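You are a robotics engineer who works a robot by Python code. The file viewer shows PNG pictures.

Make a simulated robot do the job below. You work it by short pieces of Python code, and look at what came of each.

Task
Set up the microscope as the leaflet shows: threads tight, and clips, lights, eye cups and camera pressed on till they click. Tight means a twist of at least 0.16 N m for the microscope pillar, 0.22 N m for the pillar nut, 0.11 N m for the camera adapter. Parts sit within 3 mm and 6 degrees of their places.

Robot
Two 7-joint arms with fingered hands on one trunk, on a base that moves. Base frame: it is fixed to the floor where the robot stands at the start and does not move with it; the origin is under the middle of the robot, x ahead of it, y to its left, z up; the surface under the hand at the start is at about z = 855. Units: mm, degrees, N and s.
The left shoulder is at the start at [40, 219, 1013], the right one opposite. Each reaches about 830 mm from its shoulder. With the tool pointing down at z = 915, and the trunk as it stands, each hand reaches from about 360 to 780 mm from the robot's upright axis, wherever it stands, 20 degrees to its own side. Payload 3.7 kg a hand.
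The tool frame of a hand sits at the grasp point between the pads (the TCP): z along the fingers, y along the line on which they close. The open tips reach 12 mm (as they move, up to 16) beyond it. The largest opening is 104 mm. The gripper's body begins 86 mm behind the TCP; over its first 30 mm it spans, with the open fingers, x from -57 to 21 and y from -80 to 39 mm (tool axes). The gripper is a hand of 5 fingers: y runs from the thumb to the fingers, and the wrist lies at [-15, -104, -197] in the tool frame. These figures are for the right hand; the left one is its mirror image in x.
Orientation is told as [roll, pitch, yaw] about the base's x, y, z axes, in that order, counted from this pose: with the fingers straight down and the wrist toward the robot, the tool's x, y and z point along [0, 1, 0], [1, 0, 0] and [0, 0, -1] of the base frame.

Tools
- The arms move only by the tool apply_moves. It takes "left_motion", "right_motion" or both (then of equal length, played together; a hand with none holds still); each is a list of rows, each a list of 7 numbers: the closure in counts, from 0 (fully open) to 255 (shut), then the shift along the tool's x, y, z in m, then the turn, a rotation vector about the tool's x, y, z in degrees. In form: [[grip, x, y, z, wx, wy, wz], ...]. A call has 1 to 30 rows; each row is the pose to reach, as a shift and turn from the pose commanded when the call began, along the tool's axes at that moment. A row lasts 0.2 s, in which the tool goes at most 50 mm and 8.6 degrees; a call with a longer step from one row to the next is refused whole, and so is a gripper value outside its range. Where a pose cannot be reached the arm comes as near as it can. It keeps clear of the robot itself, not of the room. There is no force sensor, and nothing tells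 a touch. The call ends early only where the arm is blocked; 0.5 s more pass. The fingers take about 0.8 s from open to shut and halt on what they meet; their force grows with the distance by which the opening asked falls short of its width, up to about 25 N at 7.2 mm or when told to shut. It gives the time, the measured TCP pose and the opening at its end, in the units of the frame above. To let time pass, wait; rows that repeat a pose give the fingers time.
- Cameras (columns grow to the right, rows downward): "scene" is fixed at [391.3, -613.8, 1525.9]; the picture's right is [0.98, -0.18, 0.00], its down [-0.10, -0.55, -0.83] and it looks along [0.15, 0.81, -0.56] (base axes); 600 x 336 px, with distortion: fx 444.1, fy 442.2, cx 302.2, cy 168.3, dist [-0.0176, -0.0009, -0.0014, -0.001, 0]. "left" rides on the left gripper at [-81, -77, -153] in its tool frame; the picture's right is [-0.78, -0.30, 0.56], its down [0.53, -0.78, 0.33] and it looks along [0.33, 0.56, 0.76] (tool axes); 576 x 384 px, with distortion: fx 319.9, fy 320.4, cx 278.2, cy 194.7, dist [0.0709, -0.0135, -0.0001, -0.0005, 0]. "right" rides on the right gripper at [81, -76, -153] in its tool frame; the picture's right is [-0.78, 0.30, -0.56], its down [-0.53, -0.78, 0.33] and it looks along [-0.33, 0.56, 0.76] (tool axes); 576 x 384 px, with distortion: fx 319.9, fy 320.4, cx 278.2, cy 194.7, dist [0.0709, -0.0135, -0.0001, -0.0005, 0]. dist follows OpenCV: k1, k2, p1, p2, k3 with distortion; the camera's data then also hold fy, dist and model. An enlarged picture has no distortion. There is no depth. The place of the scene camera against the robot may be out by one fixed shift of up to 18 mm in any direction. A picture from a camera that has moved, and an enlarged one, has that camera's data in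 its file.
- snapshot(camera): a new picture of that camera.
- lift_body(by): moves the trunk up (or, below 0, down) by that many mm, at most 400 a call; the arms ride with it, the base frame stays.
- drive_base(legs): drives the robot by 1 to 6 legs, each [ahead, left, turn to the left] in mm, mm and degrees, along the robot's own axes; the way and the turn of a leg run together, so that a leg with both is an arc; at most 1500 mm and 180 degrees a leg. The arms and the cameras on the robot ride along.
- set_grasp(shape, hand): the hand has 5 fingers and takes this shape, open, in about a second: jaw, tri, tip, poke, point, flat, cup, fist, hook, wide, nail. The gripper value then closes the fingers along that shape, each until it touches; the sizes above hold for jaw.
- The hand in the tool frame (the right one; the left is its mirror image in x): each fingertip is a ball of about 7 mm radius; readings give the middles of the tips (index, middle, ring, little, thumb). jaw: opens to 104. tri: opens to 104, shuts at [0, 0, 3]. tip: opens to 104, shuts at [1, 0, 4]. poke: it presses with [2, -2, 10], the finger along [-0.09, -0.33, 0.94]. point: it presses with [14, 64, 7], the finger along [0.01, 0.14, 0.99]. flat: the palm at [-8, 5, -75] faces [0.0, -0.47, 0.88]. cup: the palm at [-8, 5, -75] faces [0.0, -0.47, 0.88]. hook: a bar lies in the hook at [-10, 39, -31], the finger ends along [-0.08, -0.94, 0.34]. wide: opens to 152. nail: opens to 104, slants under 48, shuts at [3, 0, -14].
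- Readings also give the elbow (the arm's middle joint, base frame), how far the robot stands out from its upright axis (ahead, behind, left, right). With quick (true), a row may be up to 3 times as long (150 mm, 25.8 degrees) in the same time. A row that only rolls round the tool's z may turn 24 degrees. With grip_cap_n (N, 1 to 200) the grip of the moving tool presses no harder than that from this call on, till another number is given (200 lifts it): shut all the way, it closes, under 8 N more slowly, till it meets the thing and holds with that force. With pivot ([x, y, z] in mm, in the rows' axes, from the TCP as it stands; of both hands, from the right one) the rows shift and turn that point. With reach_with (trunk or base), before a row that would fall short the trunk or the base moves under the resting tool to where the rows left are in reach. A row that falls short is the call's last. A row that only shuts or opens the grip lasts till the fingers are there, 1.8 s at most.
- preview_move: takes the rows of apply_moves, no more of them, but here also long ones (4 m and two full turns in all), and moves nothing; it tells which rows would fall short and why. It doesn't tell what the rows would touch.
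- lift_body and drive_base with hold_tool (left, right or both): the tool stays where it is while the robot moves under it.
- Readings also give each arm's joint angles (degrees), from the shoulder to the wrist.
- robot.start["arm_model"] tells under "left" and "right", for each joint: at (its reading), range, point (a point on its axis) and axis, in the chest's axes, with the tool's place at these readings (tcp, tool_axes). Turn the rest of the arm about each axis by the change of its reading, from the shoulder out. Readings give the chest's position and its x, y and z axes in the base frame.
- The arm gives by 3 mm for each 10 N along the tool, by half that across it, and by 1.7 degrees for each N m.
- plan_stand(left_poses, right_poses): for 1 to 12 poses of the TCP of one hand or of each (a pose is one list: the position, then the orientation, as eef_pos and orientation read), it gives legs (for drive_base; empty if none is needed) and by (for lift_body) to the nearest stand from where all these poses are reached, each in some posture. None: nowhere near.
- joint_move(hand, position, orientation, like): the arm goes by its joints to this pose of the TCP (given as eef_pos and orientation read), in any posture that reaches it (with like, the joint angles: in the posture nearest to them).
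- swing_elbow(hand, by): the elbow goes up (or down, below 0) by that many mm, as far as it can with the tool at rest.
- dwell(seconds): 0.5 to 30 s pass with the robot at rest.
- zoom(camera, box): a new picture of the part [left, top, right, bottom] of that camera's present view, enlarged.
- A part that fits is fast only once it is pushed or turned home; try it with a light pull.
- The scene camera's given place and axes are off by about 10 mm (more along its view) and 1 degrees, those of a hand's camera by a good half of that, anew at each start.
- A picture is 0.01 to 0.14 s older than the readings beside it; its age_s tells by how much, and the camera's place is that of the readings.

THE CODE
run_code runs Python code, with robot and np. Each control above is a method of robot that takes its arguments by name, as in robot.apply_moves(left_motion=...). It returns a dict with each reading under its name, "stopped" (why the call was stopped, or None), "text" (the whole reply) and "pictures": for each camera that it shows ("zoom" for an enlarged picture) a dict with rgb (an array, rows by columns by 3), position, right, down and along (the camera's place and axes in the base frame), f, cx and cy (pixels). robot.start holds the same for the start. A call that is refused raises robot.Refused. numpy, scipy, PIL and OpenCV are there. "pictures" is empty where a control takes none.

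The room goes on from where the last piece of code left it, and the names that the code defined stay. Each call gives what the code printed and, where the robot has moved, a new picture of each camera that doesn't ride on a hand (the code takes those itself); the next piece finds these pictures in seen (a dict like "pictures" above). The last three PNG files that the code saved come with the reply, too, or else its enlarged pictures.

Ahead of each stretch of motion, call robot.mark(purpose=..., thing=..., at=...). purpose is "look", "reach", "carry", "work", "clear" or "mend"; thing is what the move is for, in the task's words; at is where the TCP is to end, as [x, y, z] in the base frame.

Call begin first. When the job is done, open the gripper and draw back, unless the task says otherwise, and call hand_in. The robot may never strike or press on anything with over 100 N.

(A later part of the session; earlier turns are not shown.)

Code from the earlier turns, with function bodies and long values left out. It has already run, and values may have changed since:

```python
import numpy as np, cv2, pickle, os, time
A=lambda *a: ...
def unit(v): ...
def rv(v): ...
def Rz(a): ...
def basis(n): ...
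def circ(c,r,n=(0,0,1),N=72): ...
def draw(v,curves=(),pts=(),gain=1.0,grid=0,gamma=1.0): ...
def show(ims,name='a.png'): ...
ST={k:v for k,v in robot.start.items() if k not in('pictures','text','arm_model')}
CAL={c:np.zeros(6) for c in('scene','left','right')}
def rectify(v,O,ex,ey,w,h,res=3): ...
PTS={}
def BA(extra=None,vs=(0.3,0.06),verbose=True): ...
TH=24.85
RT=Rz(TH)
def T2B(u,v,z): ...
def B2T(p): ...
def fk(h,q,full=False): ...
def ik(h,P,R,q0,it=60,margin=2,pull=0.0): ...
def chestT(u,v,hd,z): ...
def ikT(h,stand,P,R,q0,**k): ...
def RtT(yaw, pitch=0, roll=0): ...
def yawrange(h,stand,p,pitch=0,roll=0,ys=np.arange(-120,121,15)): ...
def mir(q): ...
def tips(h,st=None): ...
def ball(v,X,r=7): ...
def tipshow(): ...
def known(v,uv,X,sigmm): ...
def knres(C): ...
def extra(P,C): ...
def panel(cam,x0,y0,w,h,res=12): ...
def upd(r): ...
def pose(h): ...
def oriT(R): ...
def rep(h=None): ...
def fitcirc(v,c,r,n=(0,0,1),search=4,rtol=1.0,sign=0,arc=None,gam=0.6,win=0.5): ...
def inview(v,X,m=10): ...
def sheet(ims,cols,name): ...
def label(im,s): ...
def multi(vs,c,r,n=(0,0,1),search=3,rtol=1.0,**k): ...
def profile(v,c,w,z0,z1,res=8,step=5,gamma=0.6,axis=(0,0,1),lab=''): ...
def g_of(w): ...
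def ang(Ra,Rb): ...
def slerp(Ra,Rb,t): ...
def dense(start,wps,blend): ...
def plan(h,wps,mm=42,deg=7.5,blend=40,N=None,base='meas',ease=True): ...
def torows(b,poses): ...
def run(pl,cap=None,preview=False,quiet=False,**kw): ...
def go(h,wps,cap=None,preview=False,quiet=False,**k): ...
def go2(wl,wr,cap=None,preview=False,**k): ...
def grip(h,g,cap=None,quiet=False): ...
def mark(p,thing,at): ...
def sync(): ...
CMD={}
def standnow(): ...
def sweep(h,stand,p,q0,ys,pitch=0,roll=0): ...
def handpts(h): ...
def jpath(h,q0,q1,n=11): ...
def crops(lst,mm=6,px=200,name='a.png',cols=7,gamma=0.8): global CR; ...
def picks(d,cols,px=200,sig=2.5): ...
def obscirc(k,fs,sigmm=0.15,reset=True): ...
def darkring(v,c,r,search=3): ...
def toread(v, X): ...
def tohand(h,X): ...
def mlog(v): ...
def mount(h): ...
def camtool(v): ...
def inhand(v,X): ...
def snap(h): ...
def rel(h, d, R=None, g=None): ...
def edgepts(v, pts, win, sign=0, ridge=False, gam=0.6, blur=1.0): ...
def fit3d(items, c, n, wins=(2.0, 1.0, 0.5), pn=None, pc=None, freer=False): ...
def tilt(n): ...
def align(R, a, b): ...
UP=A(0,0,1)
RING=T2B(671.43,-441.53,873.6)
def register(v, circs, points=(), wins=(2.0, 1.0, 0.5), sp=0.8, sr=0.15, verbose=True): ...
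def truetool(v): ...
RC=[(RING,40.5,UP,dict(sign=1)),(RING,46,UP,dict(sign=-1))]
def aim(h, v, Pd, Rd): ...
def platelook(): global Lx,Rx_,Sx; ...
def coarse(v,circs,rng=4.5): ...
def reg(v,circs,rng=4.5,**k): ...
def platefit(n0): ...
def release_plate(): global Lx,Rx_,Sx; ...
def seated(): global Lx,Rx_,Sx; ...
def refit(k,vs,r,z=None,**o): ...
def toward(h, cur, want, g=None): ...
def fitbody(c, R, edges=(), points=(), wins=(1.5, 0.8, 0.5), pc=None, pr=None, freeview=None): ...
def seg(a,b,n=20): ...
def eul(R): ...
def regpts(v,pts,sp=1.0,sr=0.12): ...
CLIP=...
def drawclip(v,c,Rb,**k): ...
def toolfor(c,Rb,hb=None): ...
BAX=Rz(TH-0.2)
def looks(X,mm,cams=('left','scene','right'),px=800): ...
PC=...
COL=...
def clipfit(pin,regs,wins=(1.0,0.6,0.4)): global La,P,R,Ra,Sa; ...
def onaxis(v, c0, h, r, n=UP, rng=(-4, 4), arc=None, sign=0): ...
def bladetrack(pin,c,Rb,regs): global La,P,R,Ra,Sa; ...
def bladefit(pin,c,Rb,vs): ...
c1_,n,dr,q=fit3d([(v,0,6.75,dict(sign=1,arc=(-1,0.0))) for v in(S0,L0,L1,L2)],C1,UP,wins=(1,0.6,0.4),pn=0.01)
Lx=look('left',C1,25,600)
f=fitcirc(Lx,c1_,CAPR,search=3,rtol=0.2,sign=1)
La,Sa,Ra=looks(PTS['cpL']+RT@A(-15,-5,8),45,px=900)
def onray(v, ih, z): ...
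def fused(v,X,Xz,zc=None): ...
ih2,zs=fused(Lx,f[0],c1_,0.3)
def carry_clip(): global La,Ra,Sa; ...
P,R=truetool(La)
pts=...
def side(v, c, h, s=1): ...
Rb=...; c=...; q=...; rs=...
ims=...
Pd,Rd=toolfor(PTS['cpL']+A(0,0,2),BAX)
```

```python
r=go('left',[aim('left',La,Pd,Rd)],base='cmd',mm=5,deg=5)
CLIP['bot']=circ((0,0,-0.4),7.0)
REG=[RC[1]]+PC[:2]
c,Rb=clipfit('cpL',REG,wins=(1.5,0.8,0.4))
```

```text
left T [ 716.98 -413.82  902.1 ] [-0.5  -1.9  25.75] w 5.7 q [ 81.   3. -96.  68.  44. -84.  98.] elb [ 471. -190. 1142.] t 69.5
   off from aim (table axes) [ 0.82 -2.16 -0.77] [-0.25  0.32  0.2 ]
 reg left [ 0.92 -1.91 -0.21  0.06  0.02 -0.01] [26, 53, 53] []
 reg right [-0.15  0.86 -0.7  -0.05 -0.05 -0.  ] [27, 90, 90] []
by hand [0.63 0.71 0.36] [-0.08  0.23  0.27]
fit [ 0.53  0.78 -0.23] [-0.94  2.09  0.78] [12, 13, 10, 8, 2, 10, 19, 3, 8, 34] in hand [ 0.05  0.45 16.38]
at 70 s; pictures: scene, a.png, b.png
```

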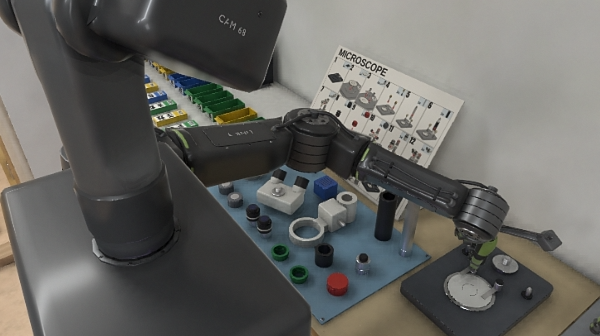

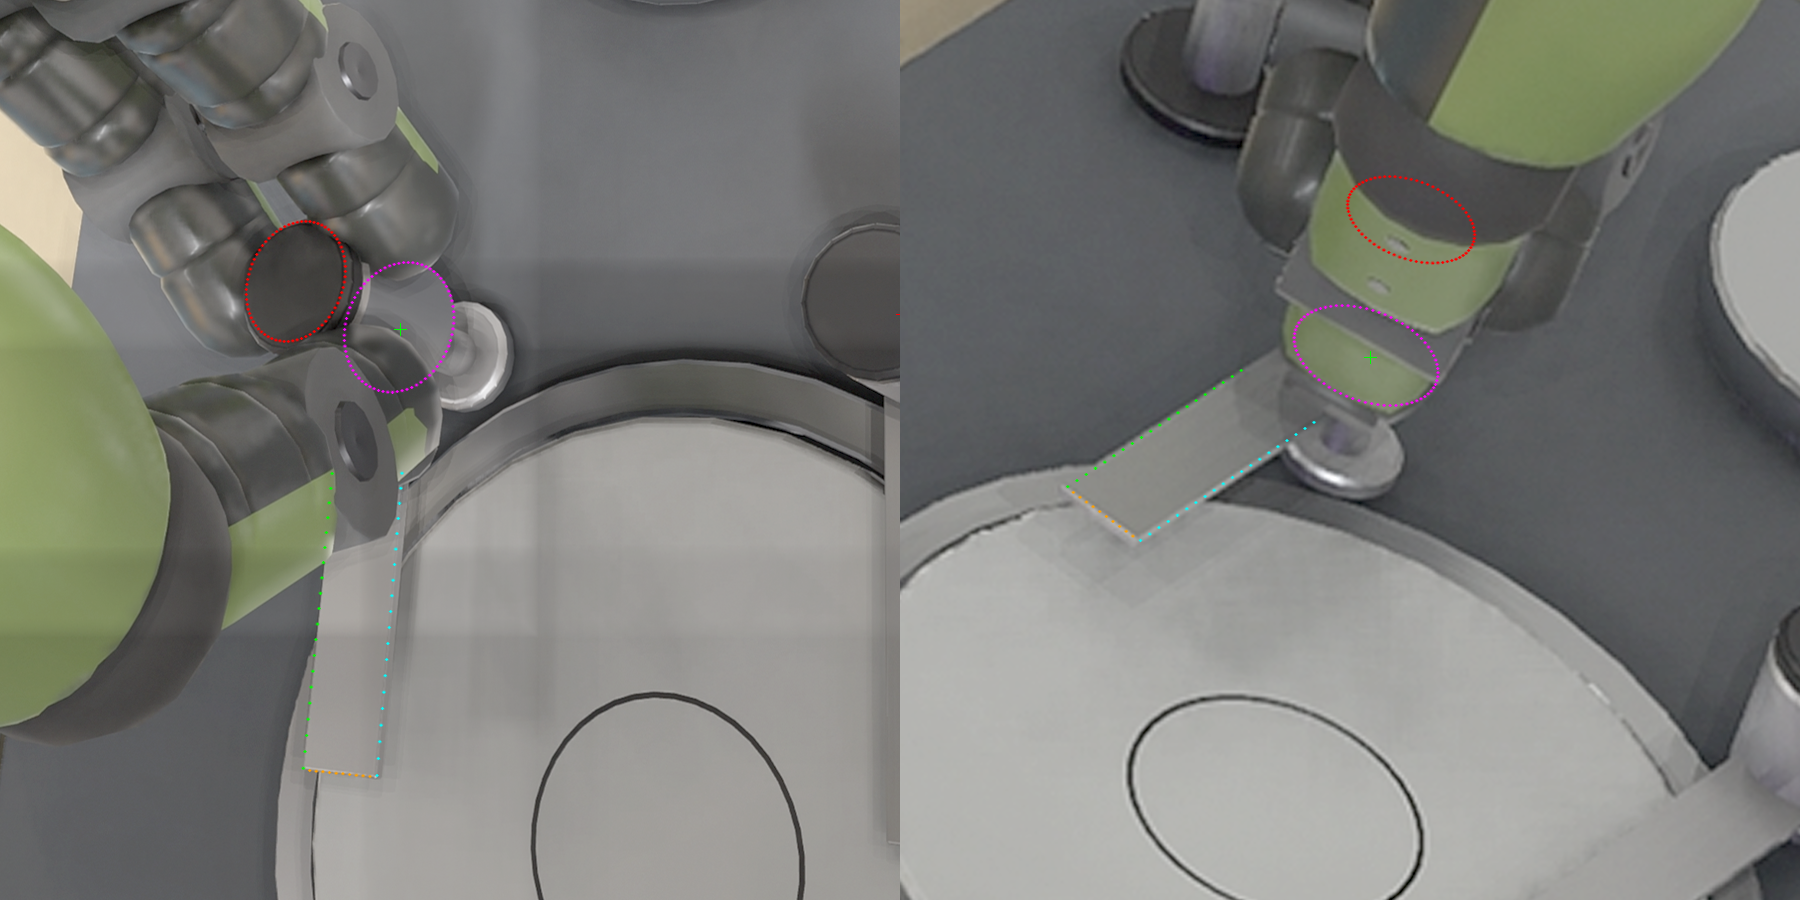

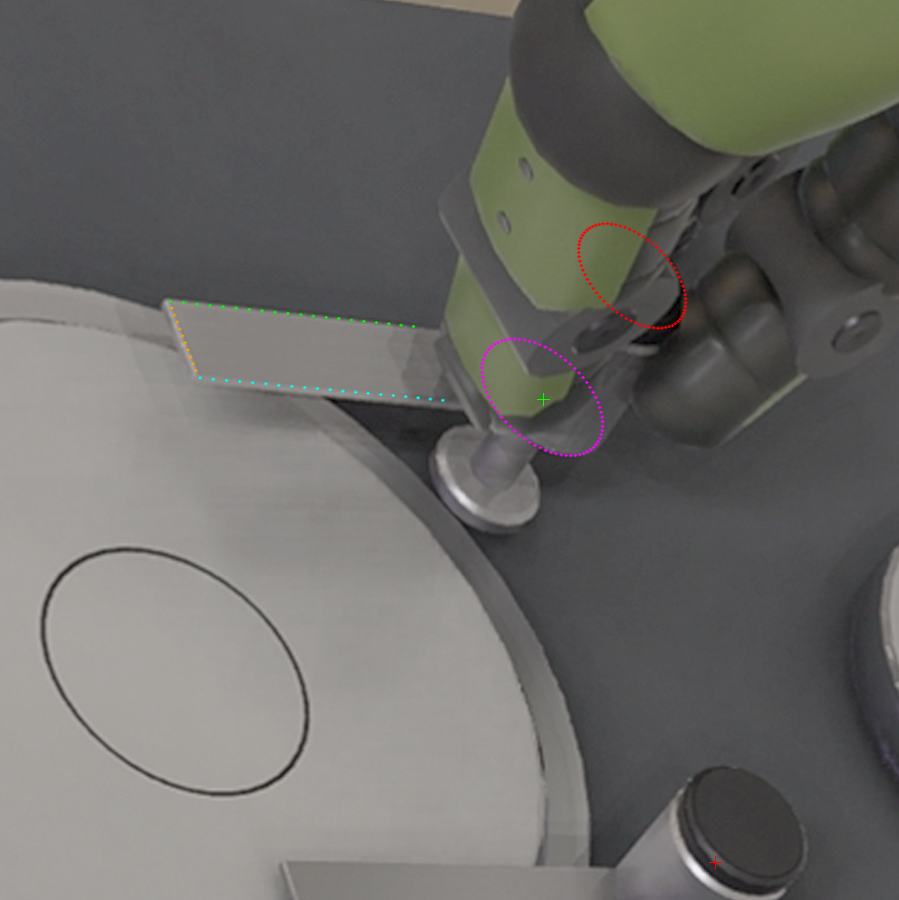

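```python
HB=(R.T@(c-P),R.T@Rb); g0=P-CMD['left'][0]
mark('work','clip',P+A(0,0,-11))
r=go('left',[rel('left',RT@A(-0.5,-0.7,-6))],base='cmd',mm=4)
c,Rb=clipfit('cpL',REG,wins=(1.5,0.8,0.4)); print('give',B2T(P-CMD['left'][0]-g0))
if B2T(c-PTS['cpL'])[2]<-4:
    r=go('left',[rel('left',RT@A(0,0,-13))],base='cmd',mm=4,cap=20)
    c,Rb=bladetrack('cpL',PTS['cpL']+A(0,0,-11.1),Rz(TH+eul(Rb)[2]),REG)
```

```text
left T [ 716.42 -413.12  895.3 ] [-0.5  -2.   25.65] w 5.8 q [ 80.   3. -96.  68.  44. -84.  98.] elb [ 475. -189. 1143.] t 70.3
   off from aim (table axes) [ 0.76 -0.76 -1.57] [-0.21  0.23  0.1 ]
 reg left [ 0.94 -1.18 -1.01  0.01  0.01  0.  ] [28, 56, 55] []
 reg right [-0.11  0.84 -0.69 -0.06 -0.04 -0.01] [27, 90, 90] []
by hand [-0.32  0.84 -5.04] [-0.88  1.96  0.7 ]
fit [-0.03  0.41 -3.87] [ 1.6  -0.54  0.6 ] [8, 6, 10, 9, 8, 5, 4, 7, 8, 34] in hand [-0.46  0.57 15.22]
give [-0.39  0.75  1.19]
at 70 s; pictures: scene, a.png, b.png
```

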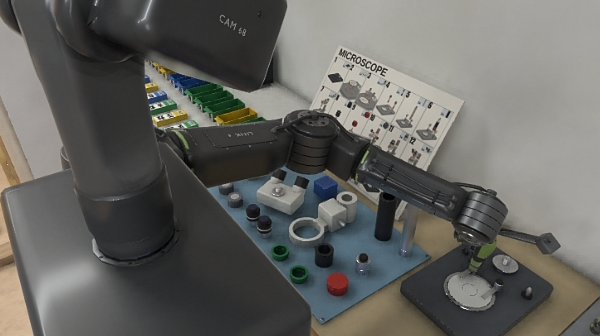

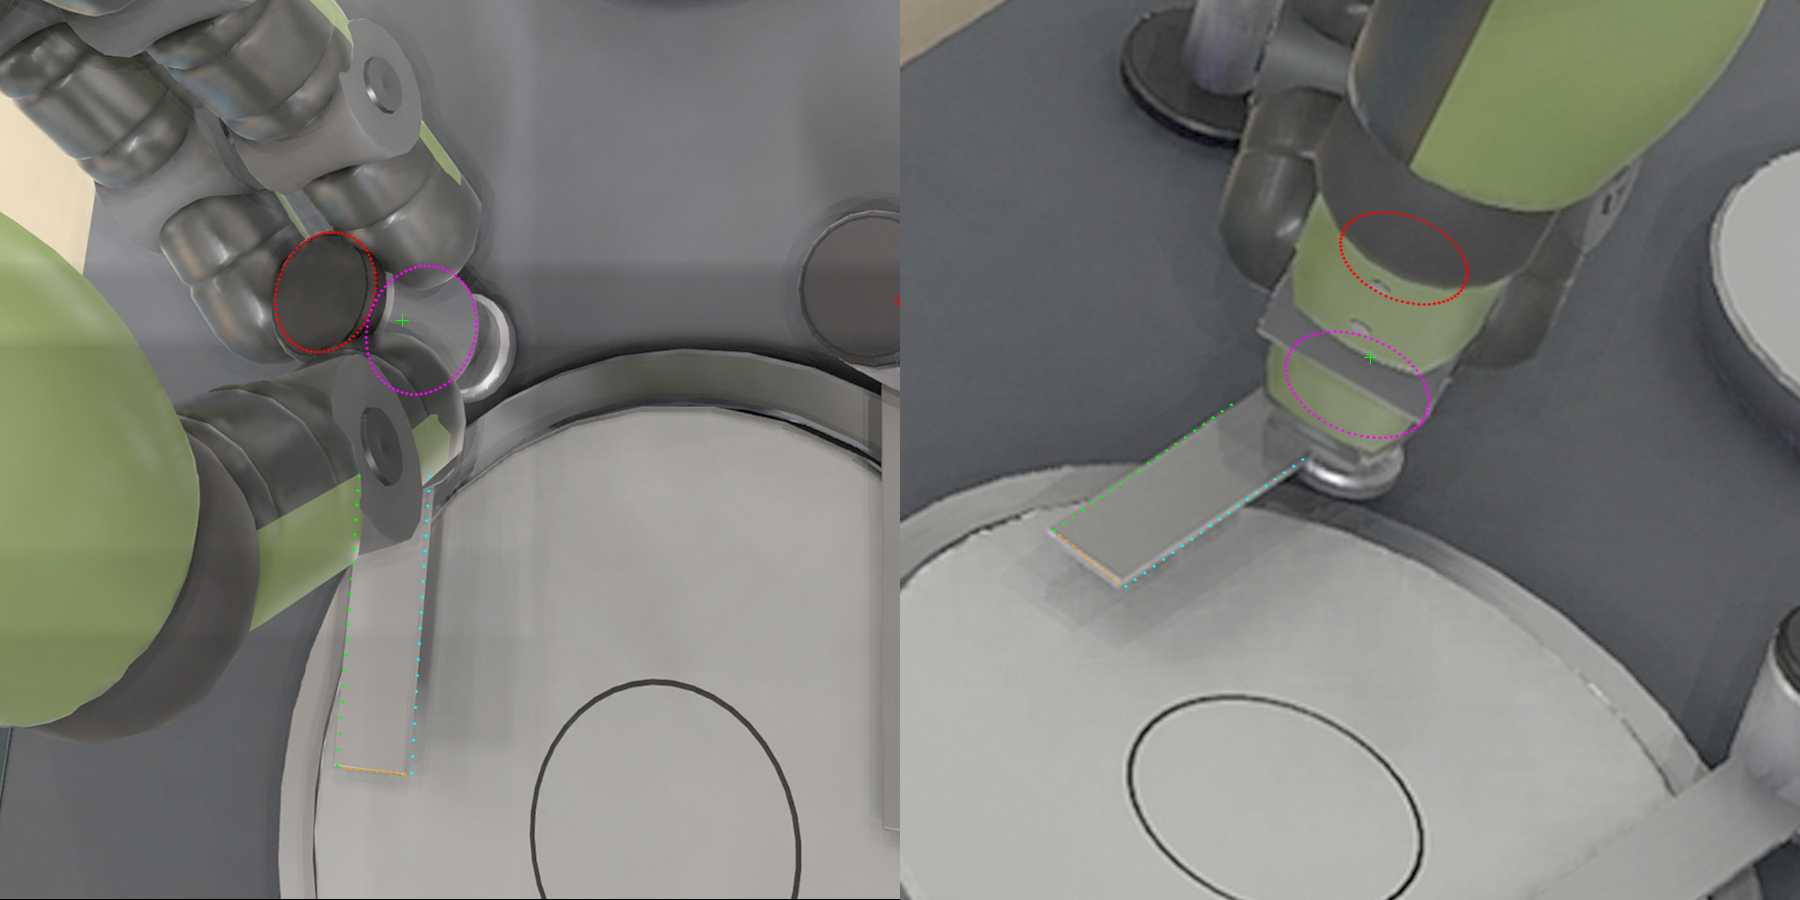

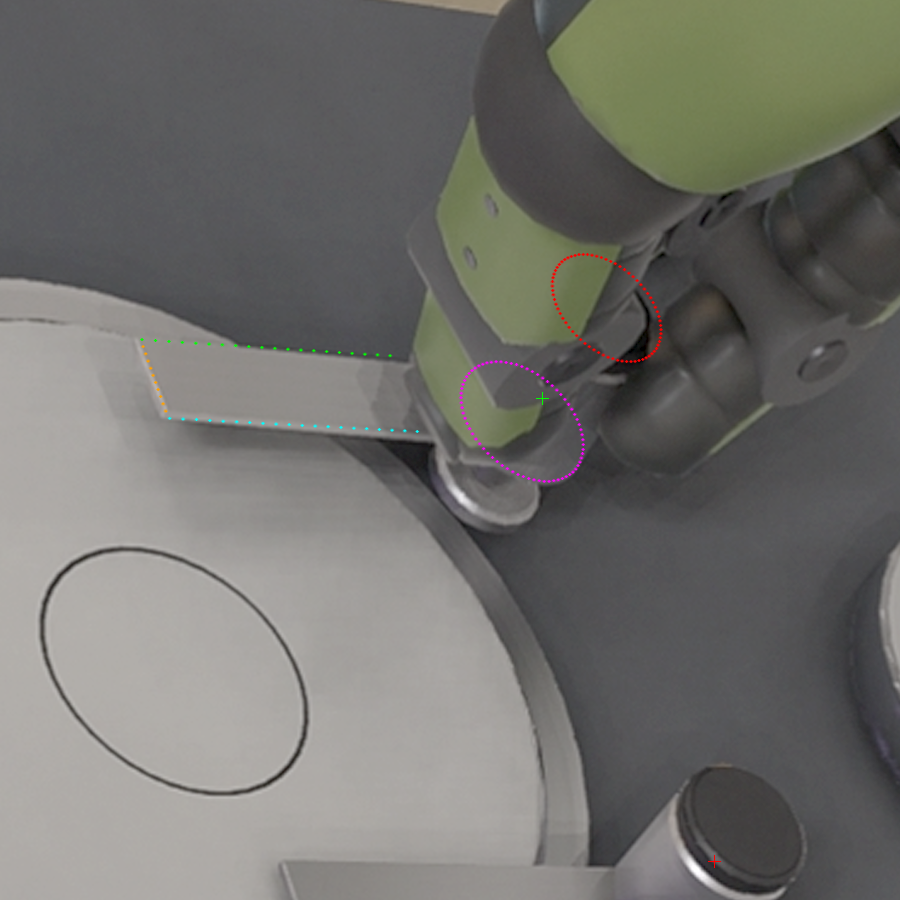

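```python
r=go('left',[rel('left',RT@A(0,0,-14))],base='cmd',mm=4,cap=20)
c,Rb=bladetrack('cpL',PTS['cpL']+A(0,0,-11.1),Rz(TH+0.6),REG); gv=(P-CMD['left'][0])[2]-g0[2]
if abs(B2T(c-PTS['cpL'])[2]+11.1)<0.6:
    r=go('left',[rel('left',RT@A(0,0,gv+3))],base='cmd',mm=6)
    c,Rb=bladetrack('cpL',c,Rb,REG)
print(g0)
```

```text
left T [ 717.17 -414.35  890.2 ] [-0.6  -2.4  25.75] w 4.8 q [ 79.   2. -96.  67.  43. -83.  98.] elb [ 471. -191. 1138.] t 71.3
   off from aim (table axes) [ 1.51 -1.99  7.33] [-0.12 -0.17  0.19]
tool [ 717.99 -415.25  890.77] give [ 2.33 -2.89  7.9 ]
fit [  0.03   0.08 -10.49] [ 0.66 -1.07 -0.09] [5, 1, 4, 3, 6, 4, 6, 13, 3, 35] cap 1.4499999999999806
[ 3.14 -1.3  -0.79]
at 71 s; pictures: scene, a.png
```

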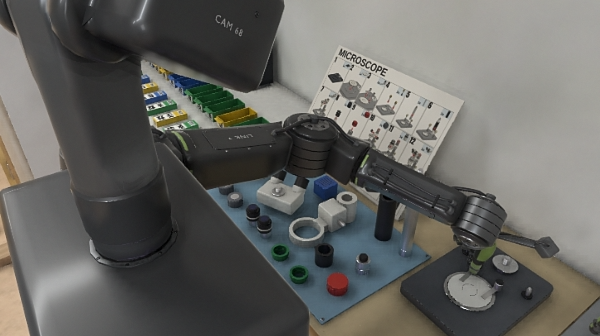

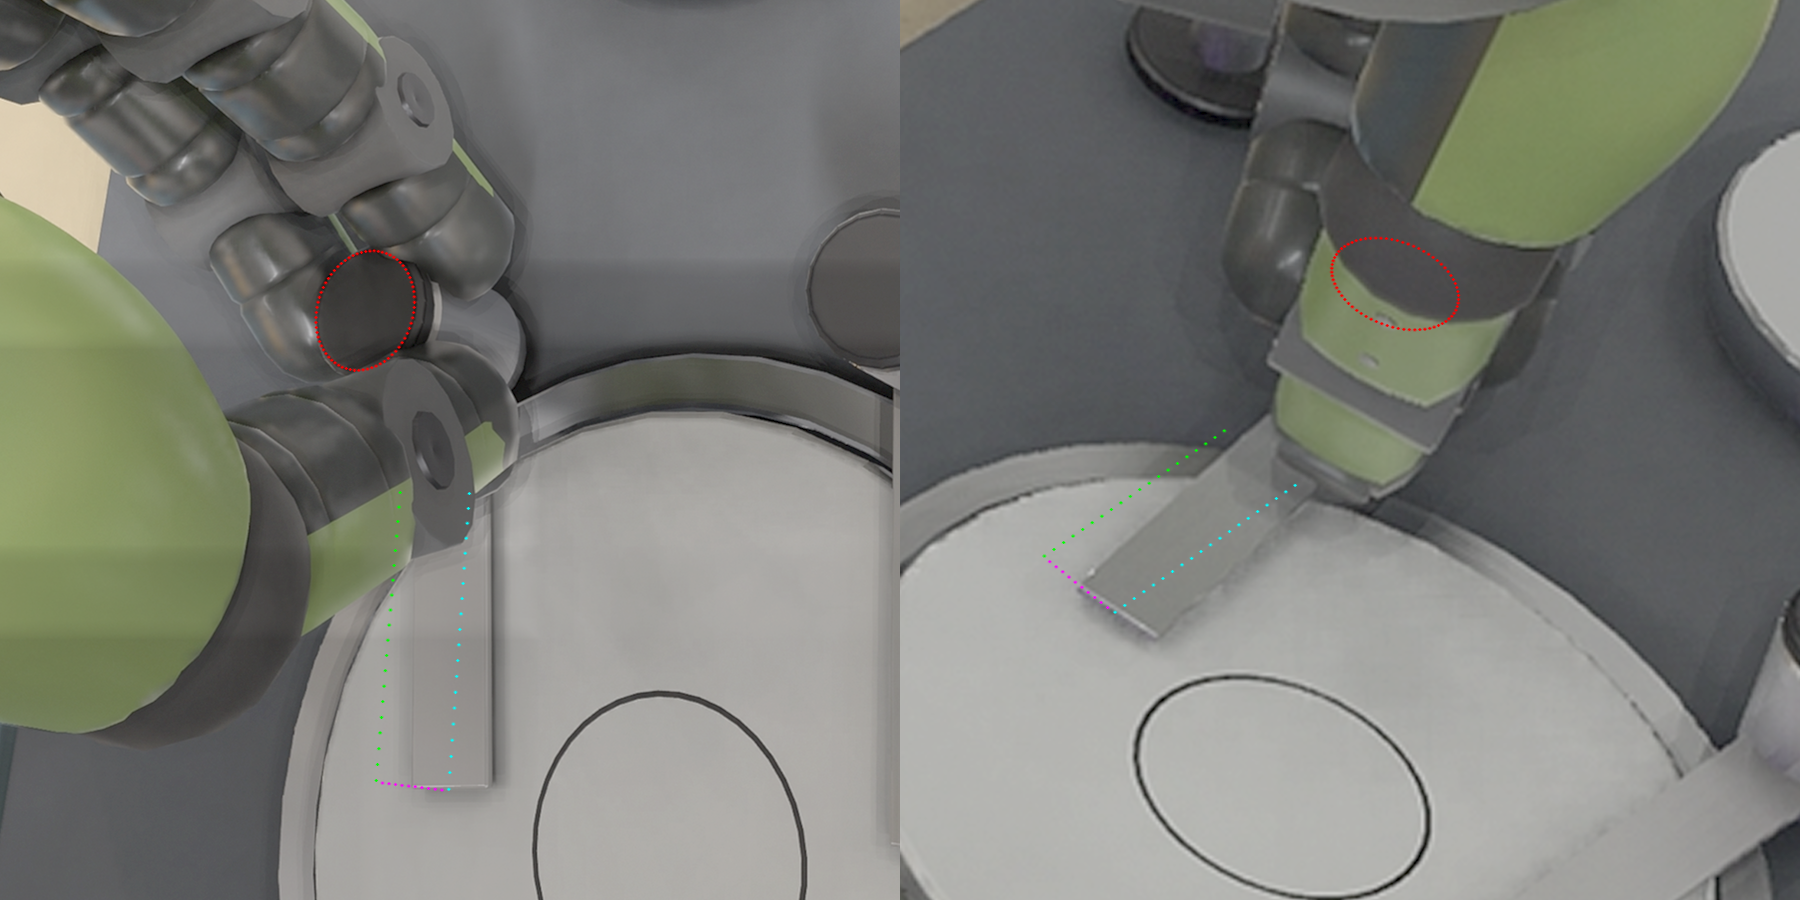

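```python
c,Rb=bladefit('cpL',PTS['cpL']+A(0,0,-11.1),Rz(TH+7.3),(La,Sa,Ra)); print(ST['left_fingertips'])
print(onaxis(La,PTS['cpR'],6.5,6.1),onaxis(Ra,PTS['cpR'],6.5,6.1),onaxis(Ra,PTS['cpL'],6.5,6.1))
show(draw(Ra,[c+CLIP[k]@Rb.T for k in('top','el','er','et')],gamma=0.6),'b.png')
```

```text
fit [  0.11   0.17 -10.77] [ 0.58 -0.91  5.72] [17, 3, 10, 20, 8, 10, 17, 6, 10, 40] cap 1.4499999999999806
[[-7.5, 8.1, 4.2], [10.3, 7.9, 3.6], [25.7, -5.1, -65.7], [37.6, -6.4, -69.1], [-0.1, -10.3, 2.0]]
0.9499999999999824 -2.7500000000000044 0.39999999999998437
at 71 s; pictures: a.png, b.png
```

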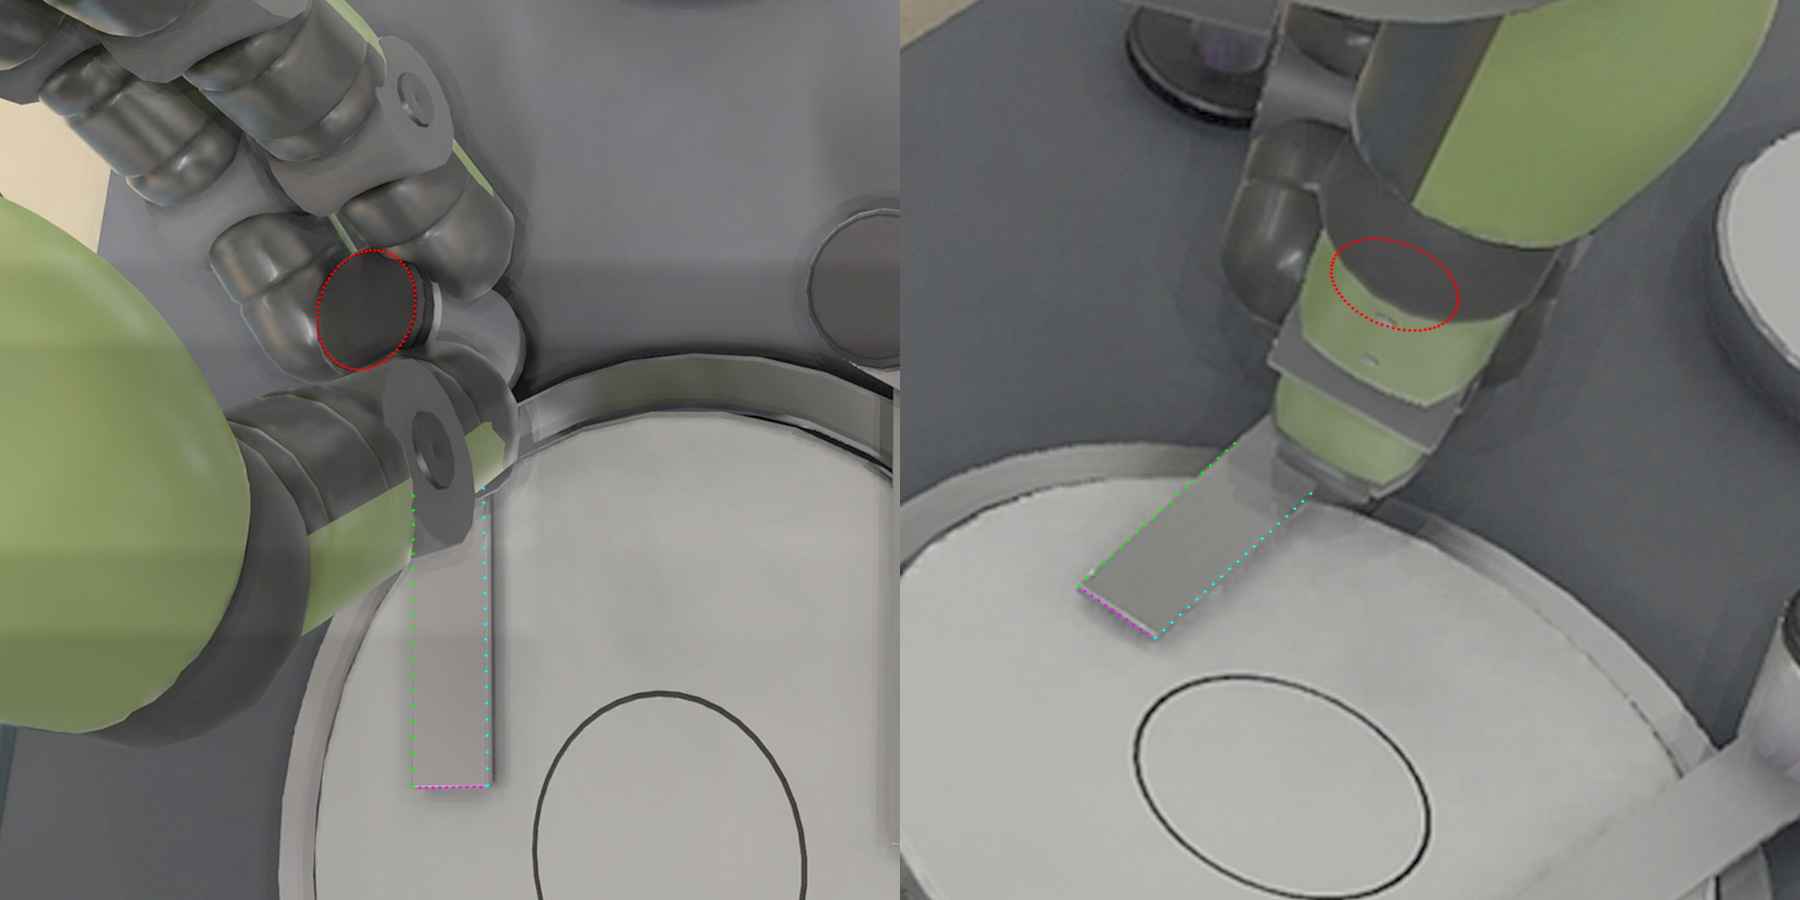

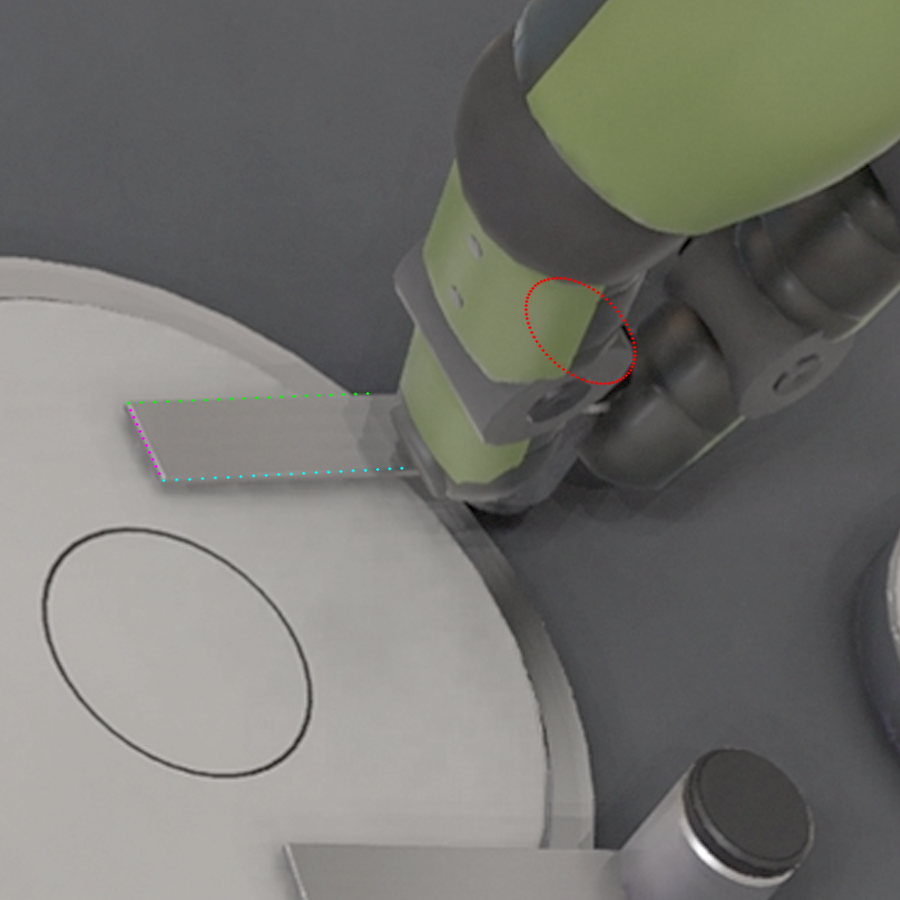

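```python
def turnabout(h,c,a,d=(0,0,0),axis=UP,g=None):
    Q=rv(unit(axis)*a); Pc,Rc=CMD[h]; Pt=P
    return (Pc+(Q@(Pt-c)+c-Pt)+A(d),Q@Rc,g)
r=go('left',[rel('left',(0,0,6.5)),turnabout('left',PTS['cpL'],-6,(0,0,6.5))],base='cmd',mm=6,deg=3,blend=0)
La,Sa,Ra=looks(PTS['cpL']+RT@A(-15,-8,0),45,px=900)
for v in(La,Ra): reg(v,REG,verbose=False)
P,R=truetool(La); print('give',B2T(P-CMD['left'][0]))
def bestblade(pin,vs):
    res=[]
    for y in np.arange(-4,9,2.):
        c,Rb,q,rs=fitbody(PTS[pin]+A(0,0,-11.1),Rz(TH+y),[(v,CLIP[k]) for v in vs for k in('el','er','et')],wins=(0.8,0.4),pc=(0.15,0.15,0.5),pr=(0.5,0.5,3)); res.append((sum(q),y,eul(Rb)[2]))
    return bladefit(pin,PTS[pin]+A(0,0,-11.1),Rz(TH+max(res)[2]),vs)
c,Rb=bestblade('cpL',(La,Sa,Ra))
```

```text
left T [ 716.68 -414.46  890.5 ] [-0.5  -2.3  19.65] w 4.7 q [ 80.   5. -96.  71.  42. -80.  94.] elb [ 470. -175. 1138.] t 72.5
   off from aim (table axes) [ 1.09 -2.19  1.13] [-0.08 -0.03  0.1 ]
give [ 1.96 -3.34  1.7 ]
fit [  0.22   0.07 -10.91] [ 1.21 -0.78  5.32] [17, 2, 10, 19, 13, 10, 16, 7, 8, 35] cap 0.6999999999999833
at 73 s; pictures: scene, a.png
```

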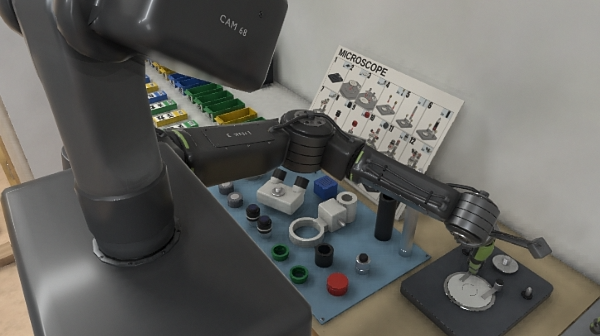

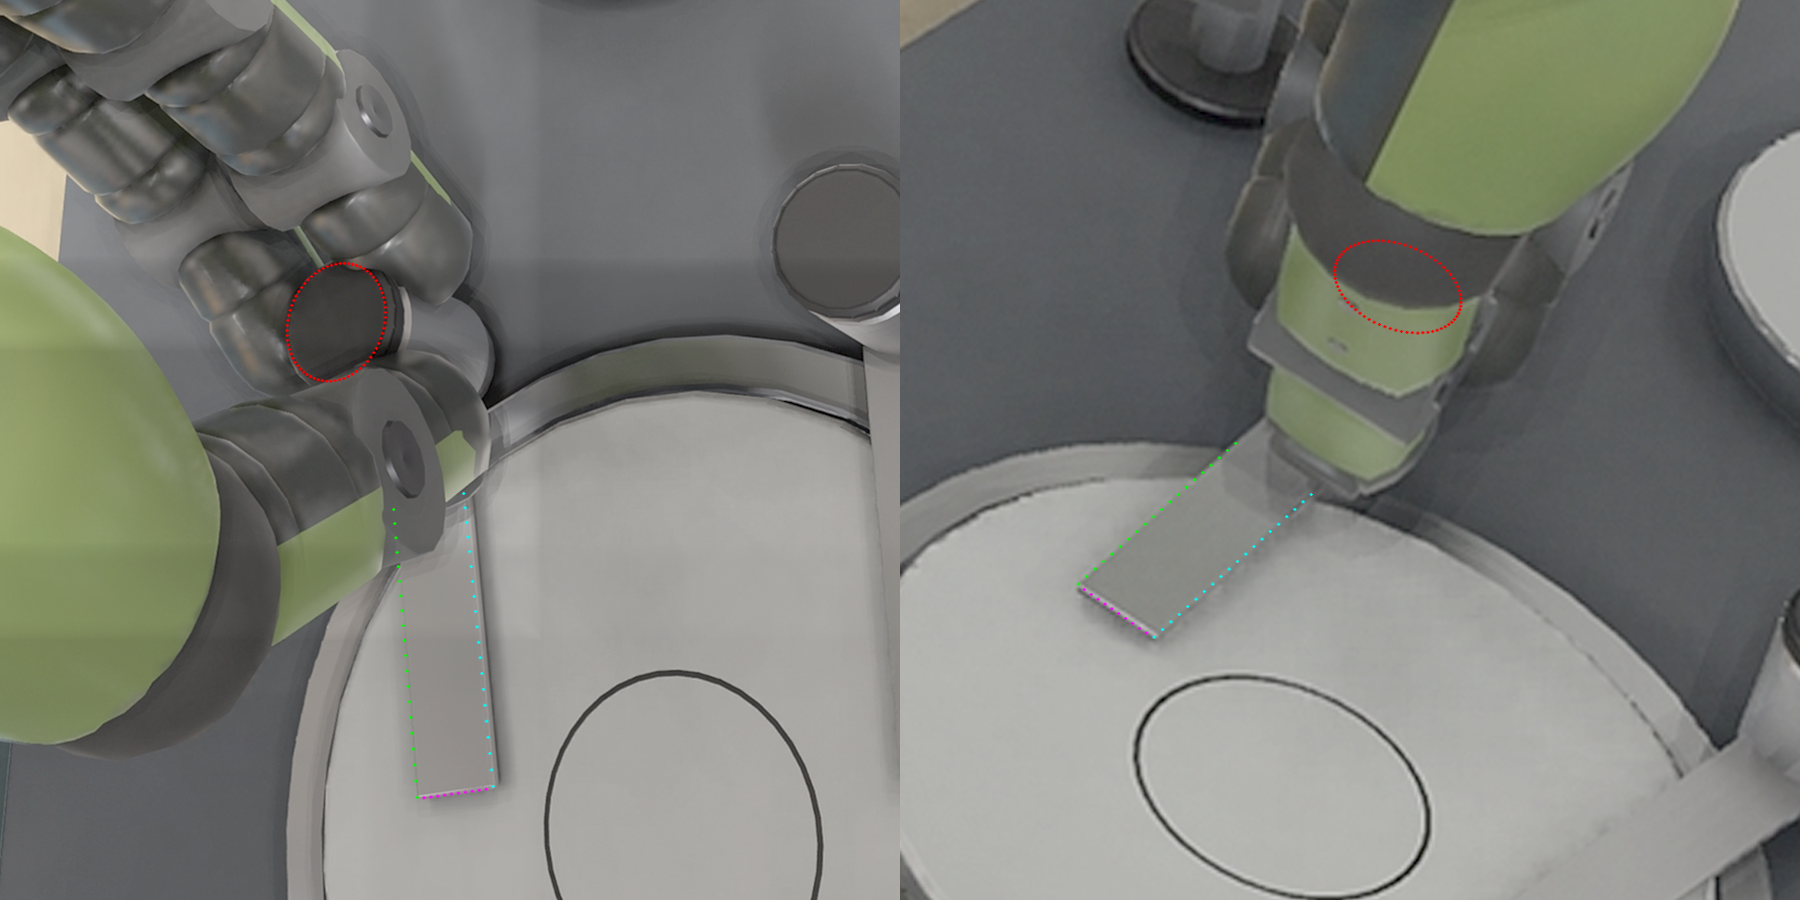

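```python
r=go('left',[turnabout('left',PTS['cpL'],-12,(0,0,0.8))],base='cmd',mm=6,deg=4,blend=0); print(ST['left_fingertips'])
La,Sa,Ra=looks(PTS['cpL']+RT@A(-15,-8,0),45,px=900)
for v in(La,Ra): reg(v,REG,verbose=False)
P,R=truetool(La); print('give',B2T(P-CMD['left'][0]))
c,Rb=bestblade('cpL',(La,Sa,Ra))
```

```text
left T [ 713.43 -413.39  890.8 ] [-0.3  -2.1   7.65] w 4.7 q [ 81.   9. -98.  76.  43. -72.  86.] elb [ 471. -153. 1142.] t 74.0
   off from aim (table axes) [-1.97 -1.42  0.63] [0.09 0.21 0.1 ]
[[-7.8, -5.0, -2.3], [10.1, 8.0, 4.5], [25.7, -5.1, -65.7], [37.6, -6.4, -69.1], [-2.6, -7.0, 0.9]]
give [ 0.83 -2.7   1.  ]
fit [ -0.12   0.05 -10.48] [-0.08 -0.89  5.7 ] [9, 1, 10, 17, 14, 10, 17, 6, 10, 40] cap 1.1999999999999815
at 74 s; pictures: scene, a.png
```

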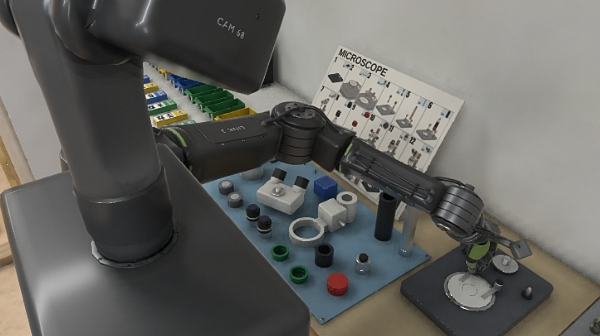

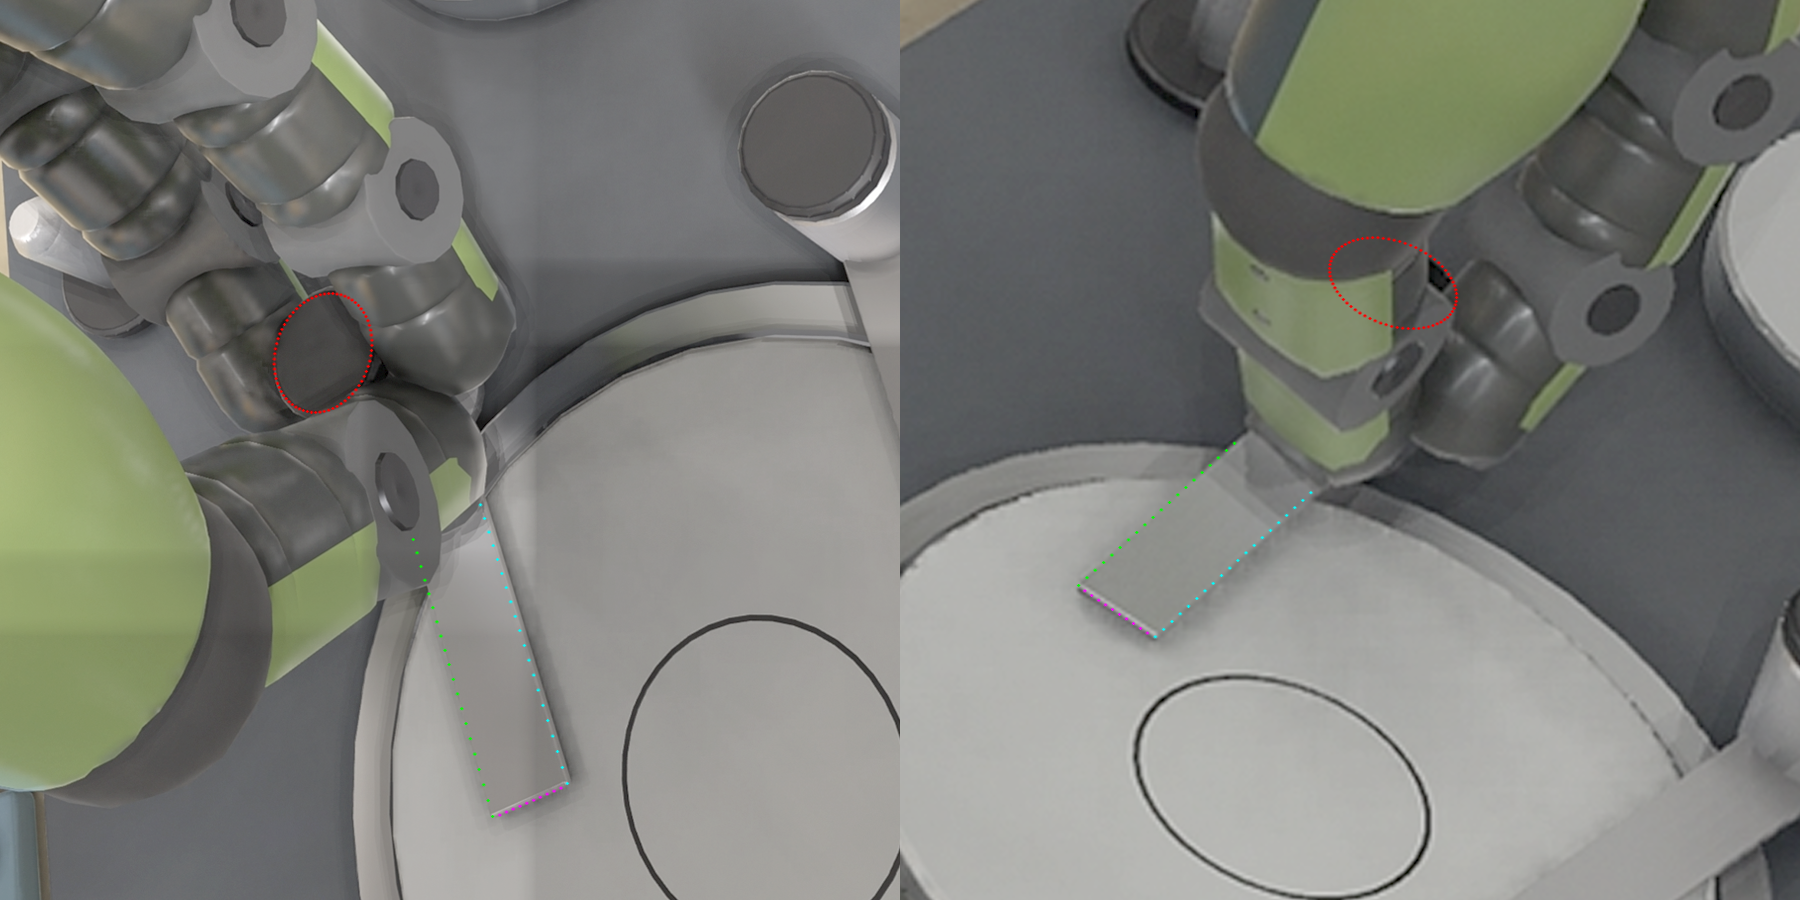

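```python
r=go('left',[rel('left',(0,0,0),g=g_of(24))],base='cmd',quiet=True); print(ST['left_fingertips'])
La,Sa,Ra=looks(PTS['cpL']+RT@A(-25,-25,-5),50,px=1000)
for v in(La,Ra): reg(v,REG)
P,R=truetool(La)
ims=[]
for pin,y in(('cpL',5.6),('cpR',-1)):
    tip=PTS[pin]+A(0,0,-11)+Rz(TH+y)@A(-44.15,0,3)
    for v in(La,Sa,Ra):
        O=A(tip[0],tip[1],877.7); im,H=rectify(v,O+RT@A(14,8,0),RT@A(0,-1,0),RT@A(-1,0,0),16,18,25); im=((im/255.)**0.8*255).astype('uint8').copy()
        for yy,col in((5,(0,255,0)),(6,(255,0,0))) if pin=='cpL' else ((-1,(0,255,0)),):
            for s in(-1,1):
                for t in np.arange(-44.15,-30,2):
                    q=RT.T@(PTS[pin]+Rz(TH+yy)@A(t,s*4.33,0)-O); cv2.circle(im,(int(round((8-q[1])*25)),int(round((14-q[0])*25))),1,col,-1)
        ims.append(im)
sheet(ims,3,'a.png')
```

```text
[[-8.1, 21.1, 4.0], [8.3, 20.3, 4.3], [25.1, -6.8, -55.8], [36.4, -8.6, -61.4], [-1.2, -21.5, 2.3]]
 reg left [-0.04 -2.72  0.13  0.09 -0.01 -0.01] [29, 90, 90] []
 reg right [-0.58 -0.12  0.41 -0.06 -0.09 -0.05] [52, 90, 90] []
at 75 s; pictures: scene, a.png
```

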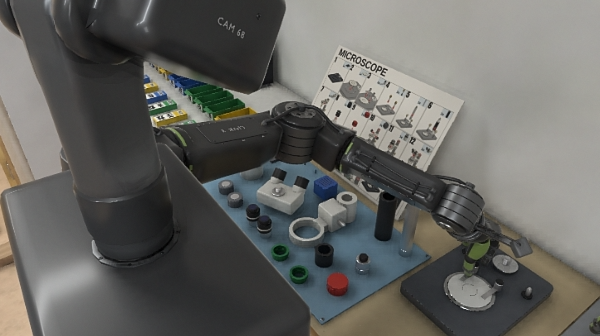

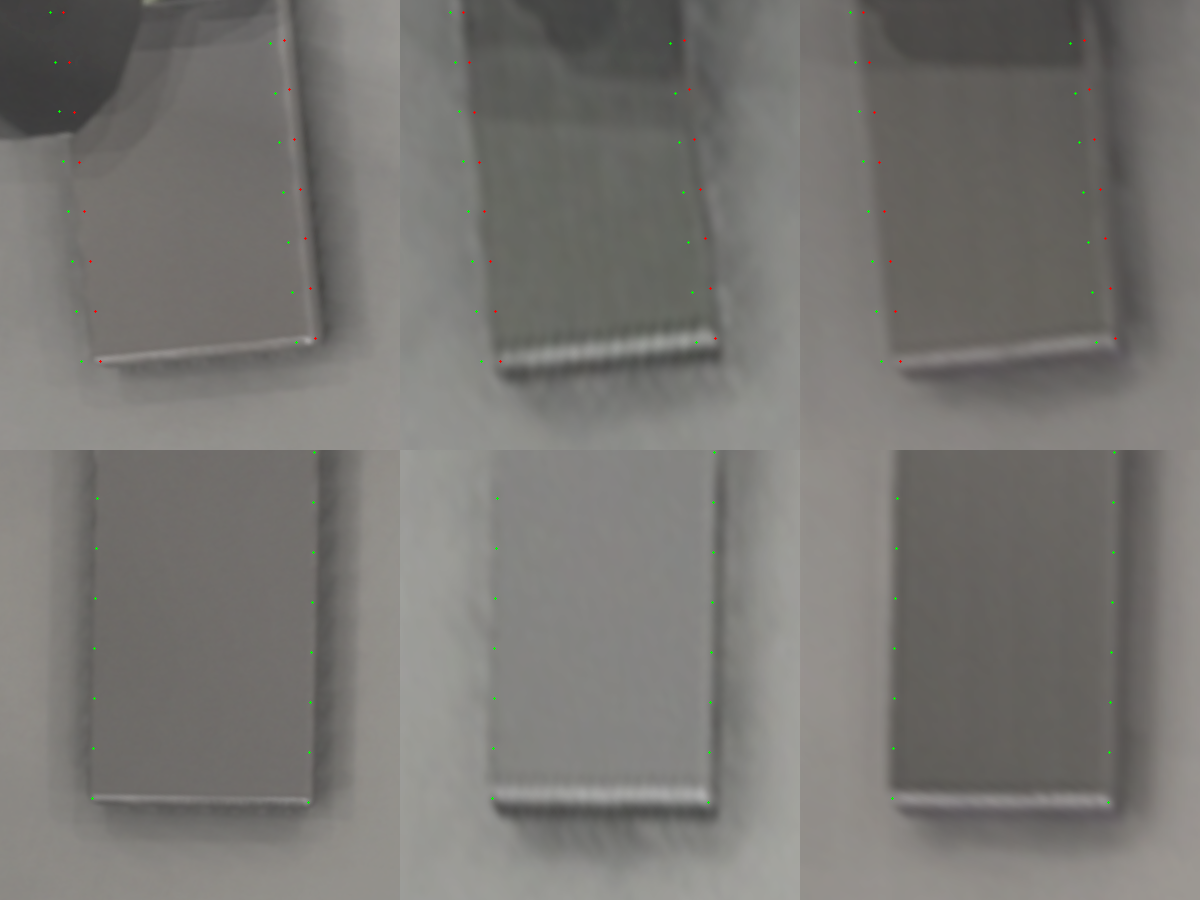

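```python
capc=PTS['cpL']+A(0,0,-11+17.9); ih=R.T@(capc-P); print(ih,oriT(R))
mark('mend','clip',capc+A(0,0,5))
Rd=RtT(8); Pd=capc-Rd@A(0,1.2,-0.8)
r=go('left',[aim('left',La,Pd,Rd)],base='cmd',quiet=True)
r=grip('left',255,cap=18)
def clipstate():
    global La,Sa,Ra,P,R
    La,Sa,Ra=looks(PTS['cpL']+RT@A(-15,-8,0),45,px=900)
    for v in(La,Ra): reg(v,REG,verbose=False)
    P,R=truetool(La); print('tool',B2T(P),'give',B2T(P-CMD['left'][0]),'cap',onaxis(La,PTS['cpL'],6.5,6.1,rng=(-2,12)),'scene ring',B2T(fitcirc(Sa,RING+A(0,0,2.5),13.39,search=2,rtol=0.1,sign=-1)[0]-RING),ST['left_fingertips'][:2],ST['left_fingertips'][4])
    show([draw(v,gamma=0.7) for v in(La,Sa)],'a.png')
clipstate()
r=go('left',[rel('left',(0,0,6))],base='cmd',mm=3,quiet=True); clipstate()
```

```text
[-0.22  1.19 -0.66] [-0.56 -2.04  7.57]
left T [ 713.74 -413.2   891.  ] [-0.    0.3   8.05] w 5.7 q [ 81.   8. -97.  73.  46. -72.  83.] elb [ 473. -160. 1145.] t 77.1
   tips [[-8.5, 12.7, 4.3], [9.5, 12.6, 3.7], [25.1, -6.2, -54.9], [36.4, -8.6, -61.4], [0.0, -10.8, 3.9]]
tool [ 716.32 -414.65  892.04] give [ 0.93 -2.46  1.96] cap 1.300000000000003 scene ring [ 0.16 -0.01  2.5 ] [[-8.5, 12.7, 4.3], [9.5, 12.6, 3.7]] [0.0, -10.8, 3.9]
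tool [ 715.34 -414.29  894.88] give [-0.06 -2.1  -1.2 ] cap 4.750000000000006 scene ring [ 0.16 -0.01  2.5 ] [[-8.9, 12.5, 4.0], [10.2, 7.4, 1.6]] [-0.6, -7.6, 2.6]
at 78 s; pictures: scene, a.png
```

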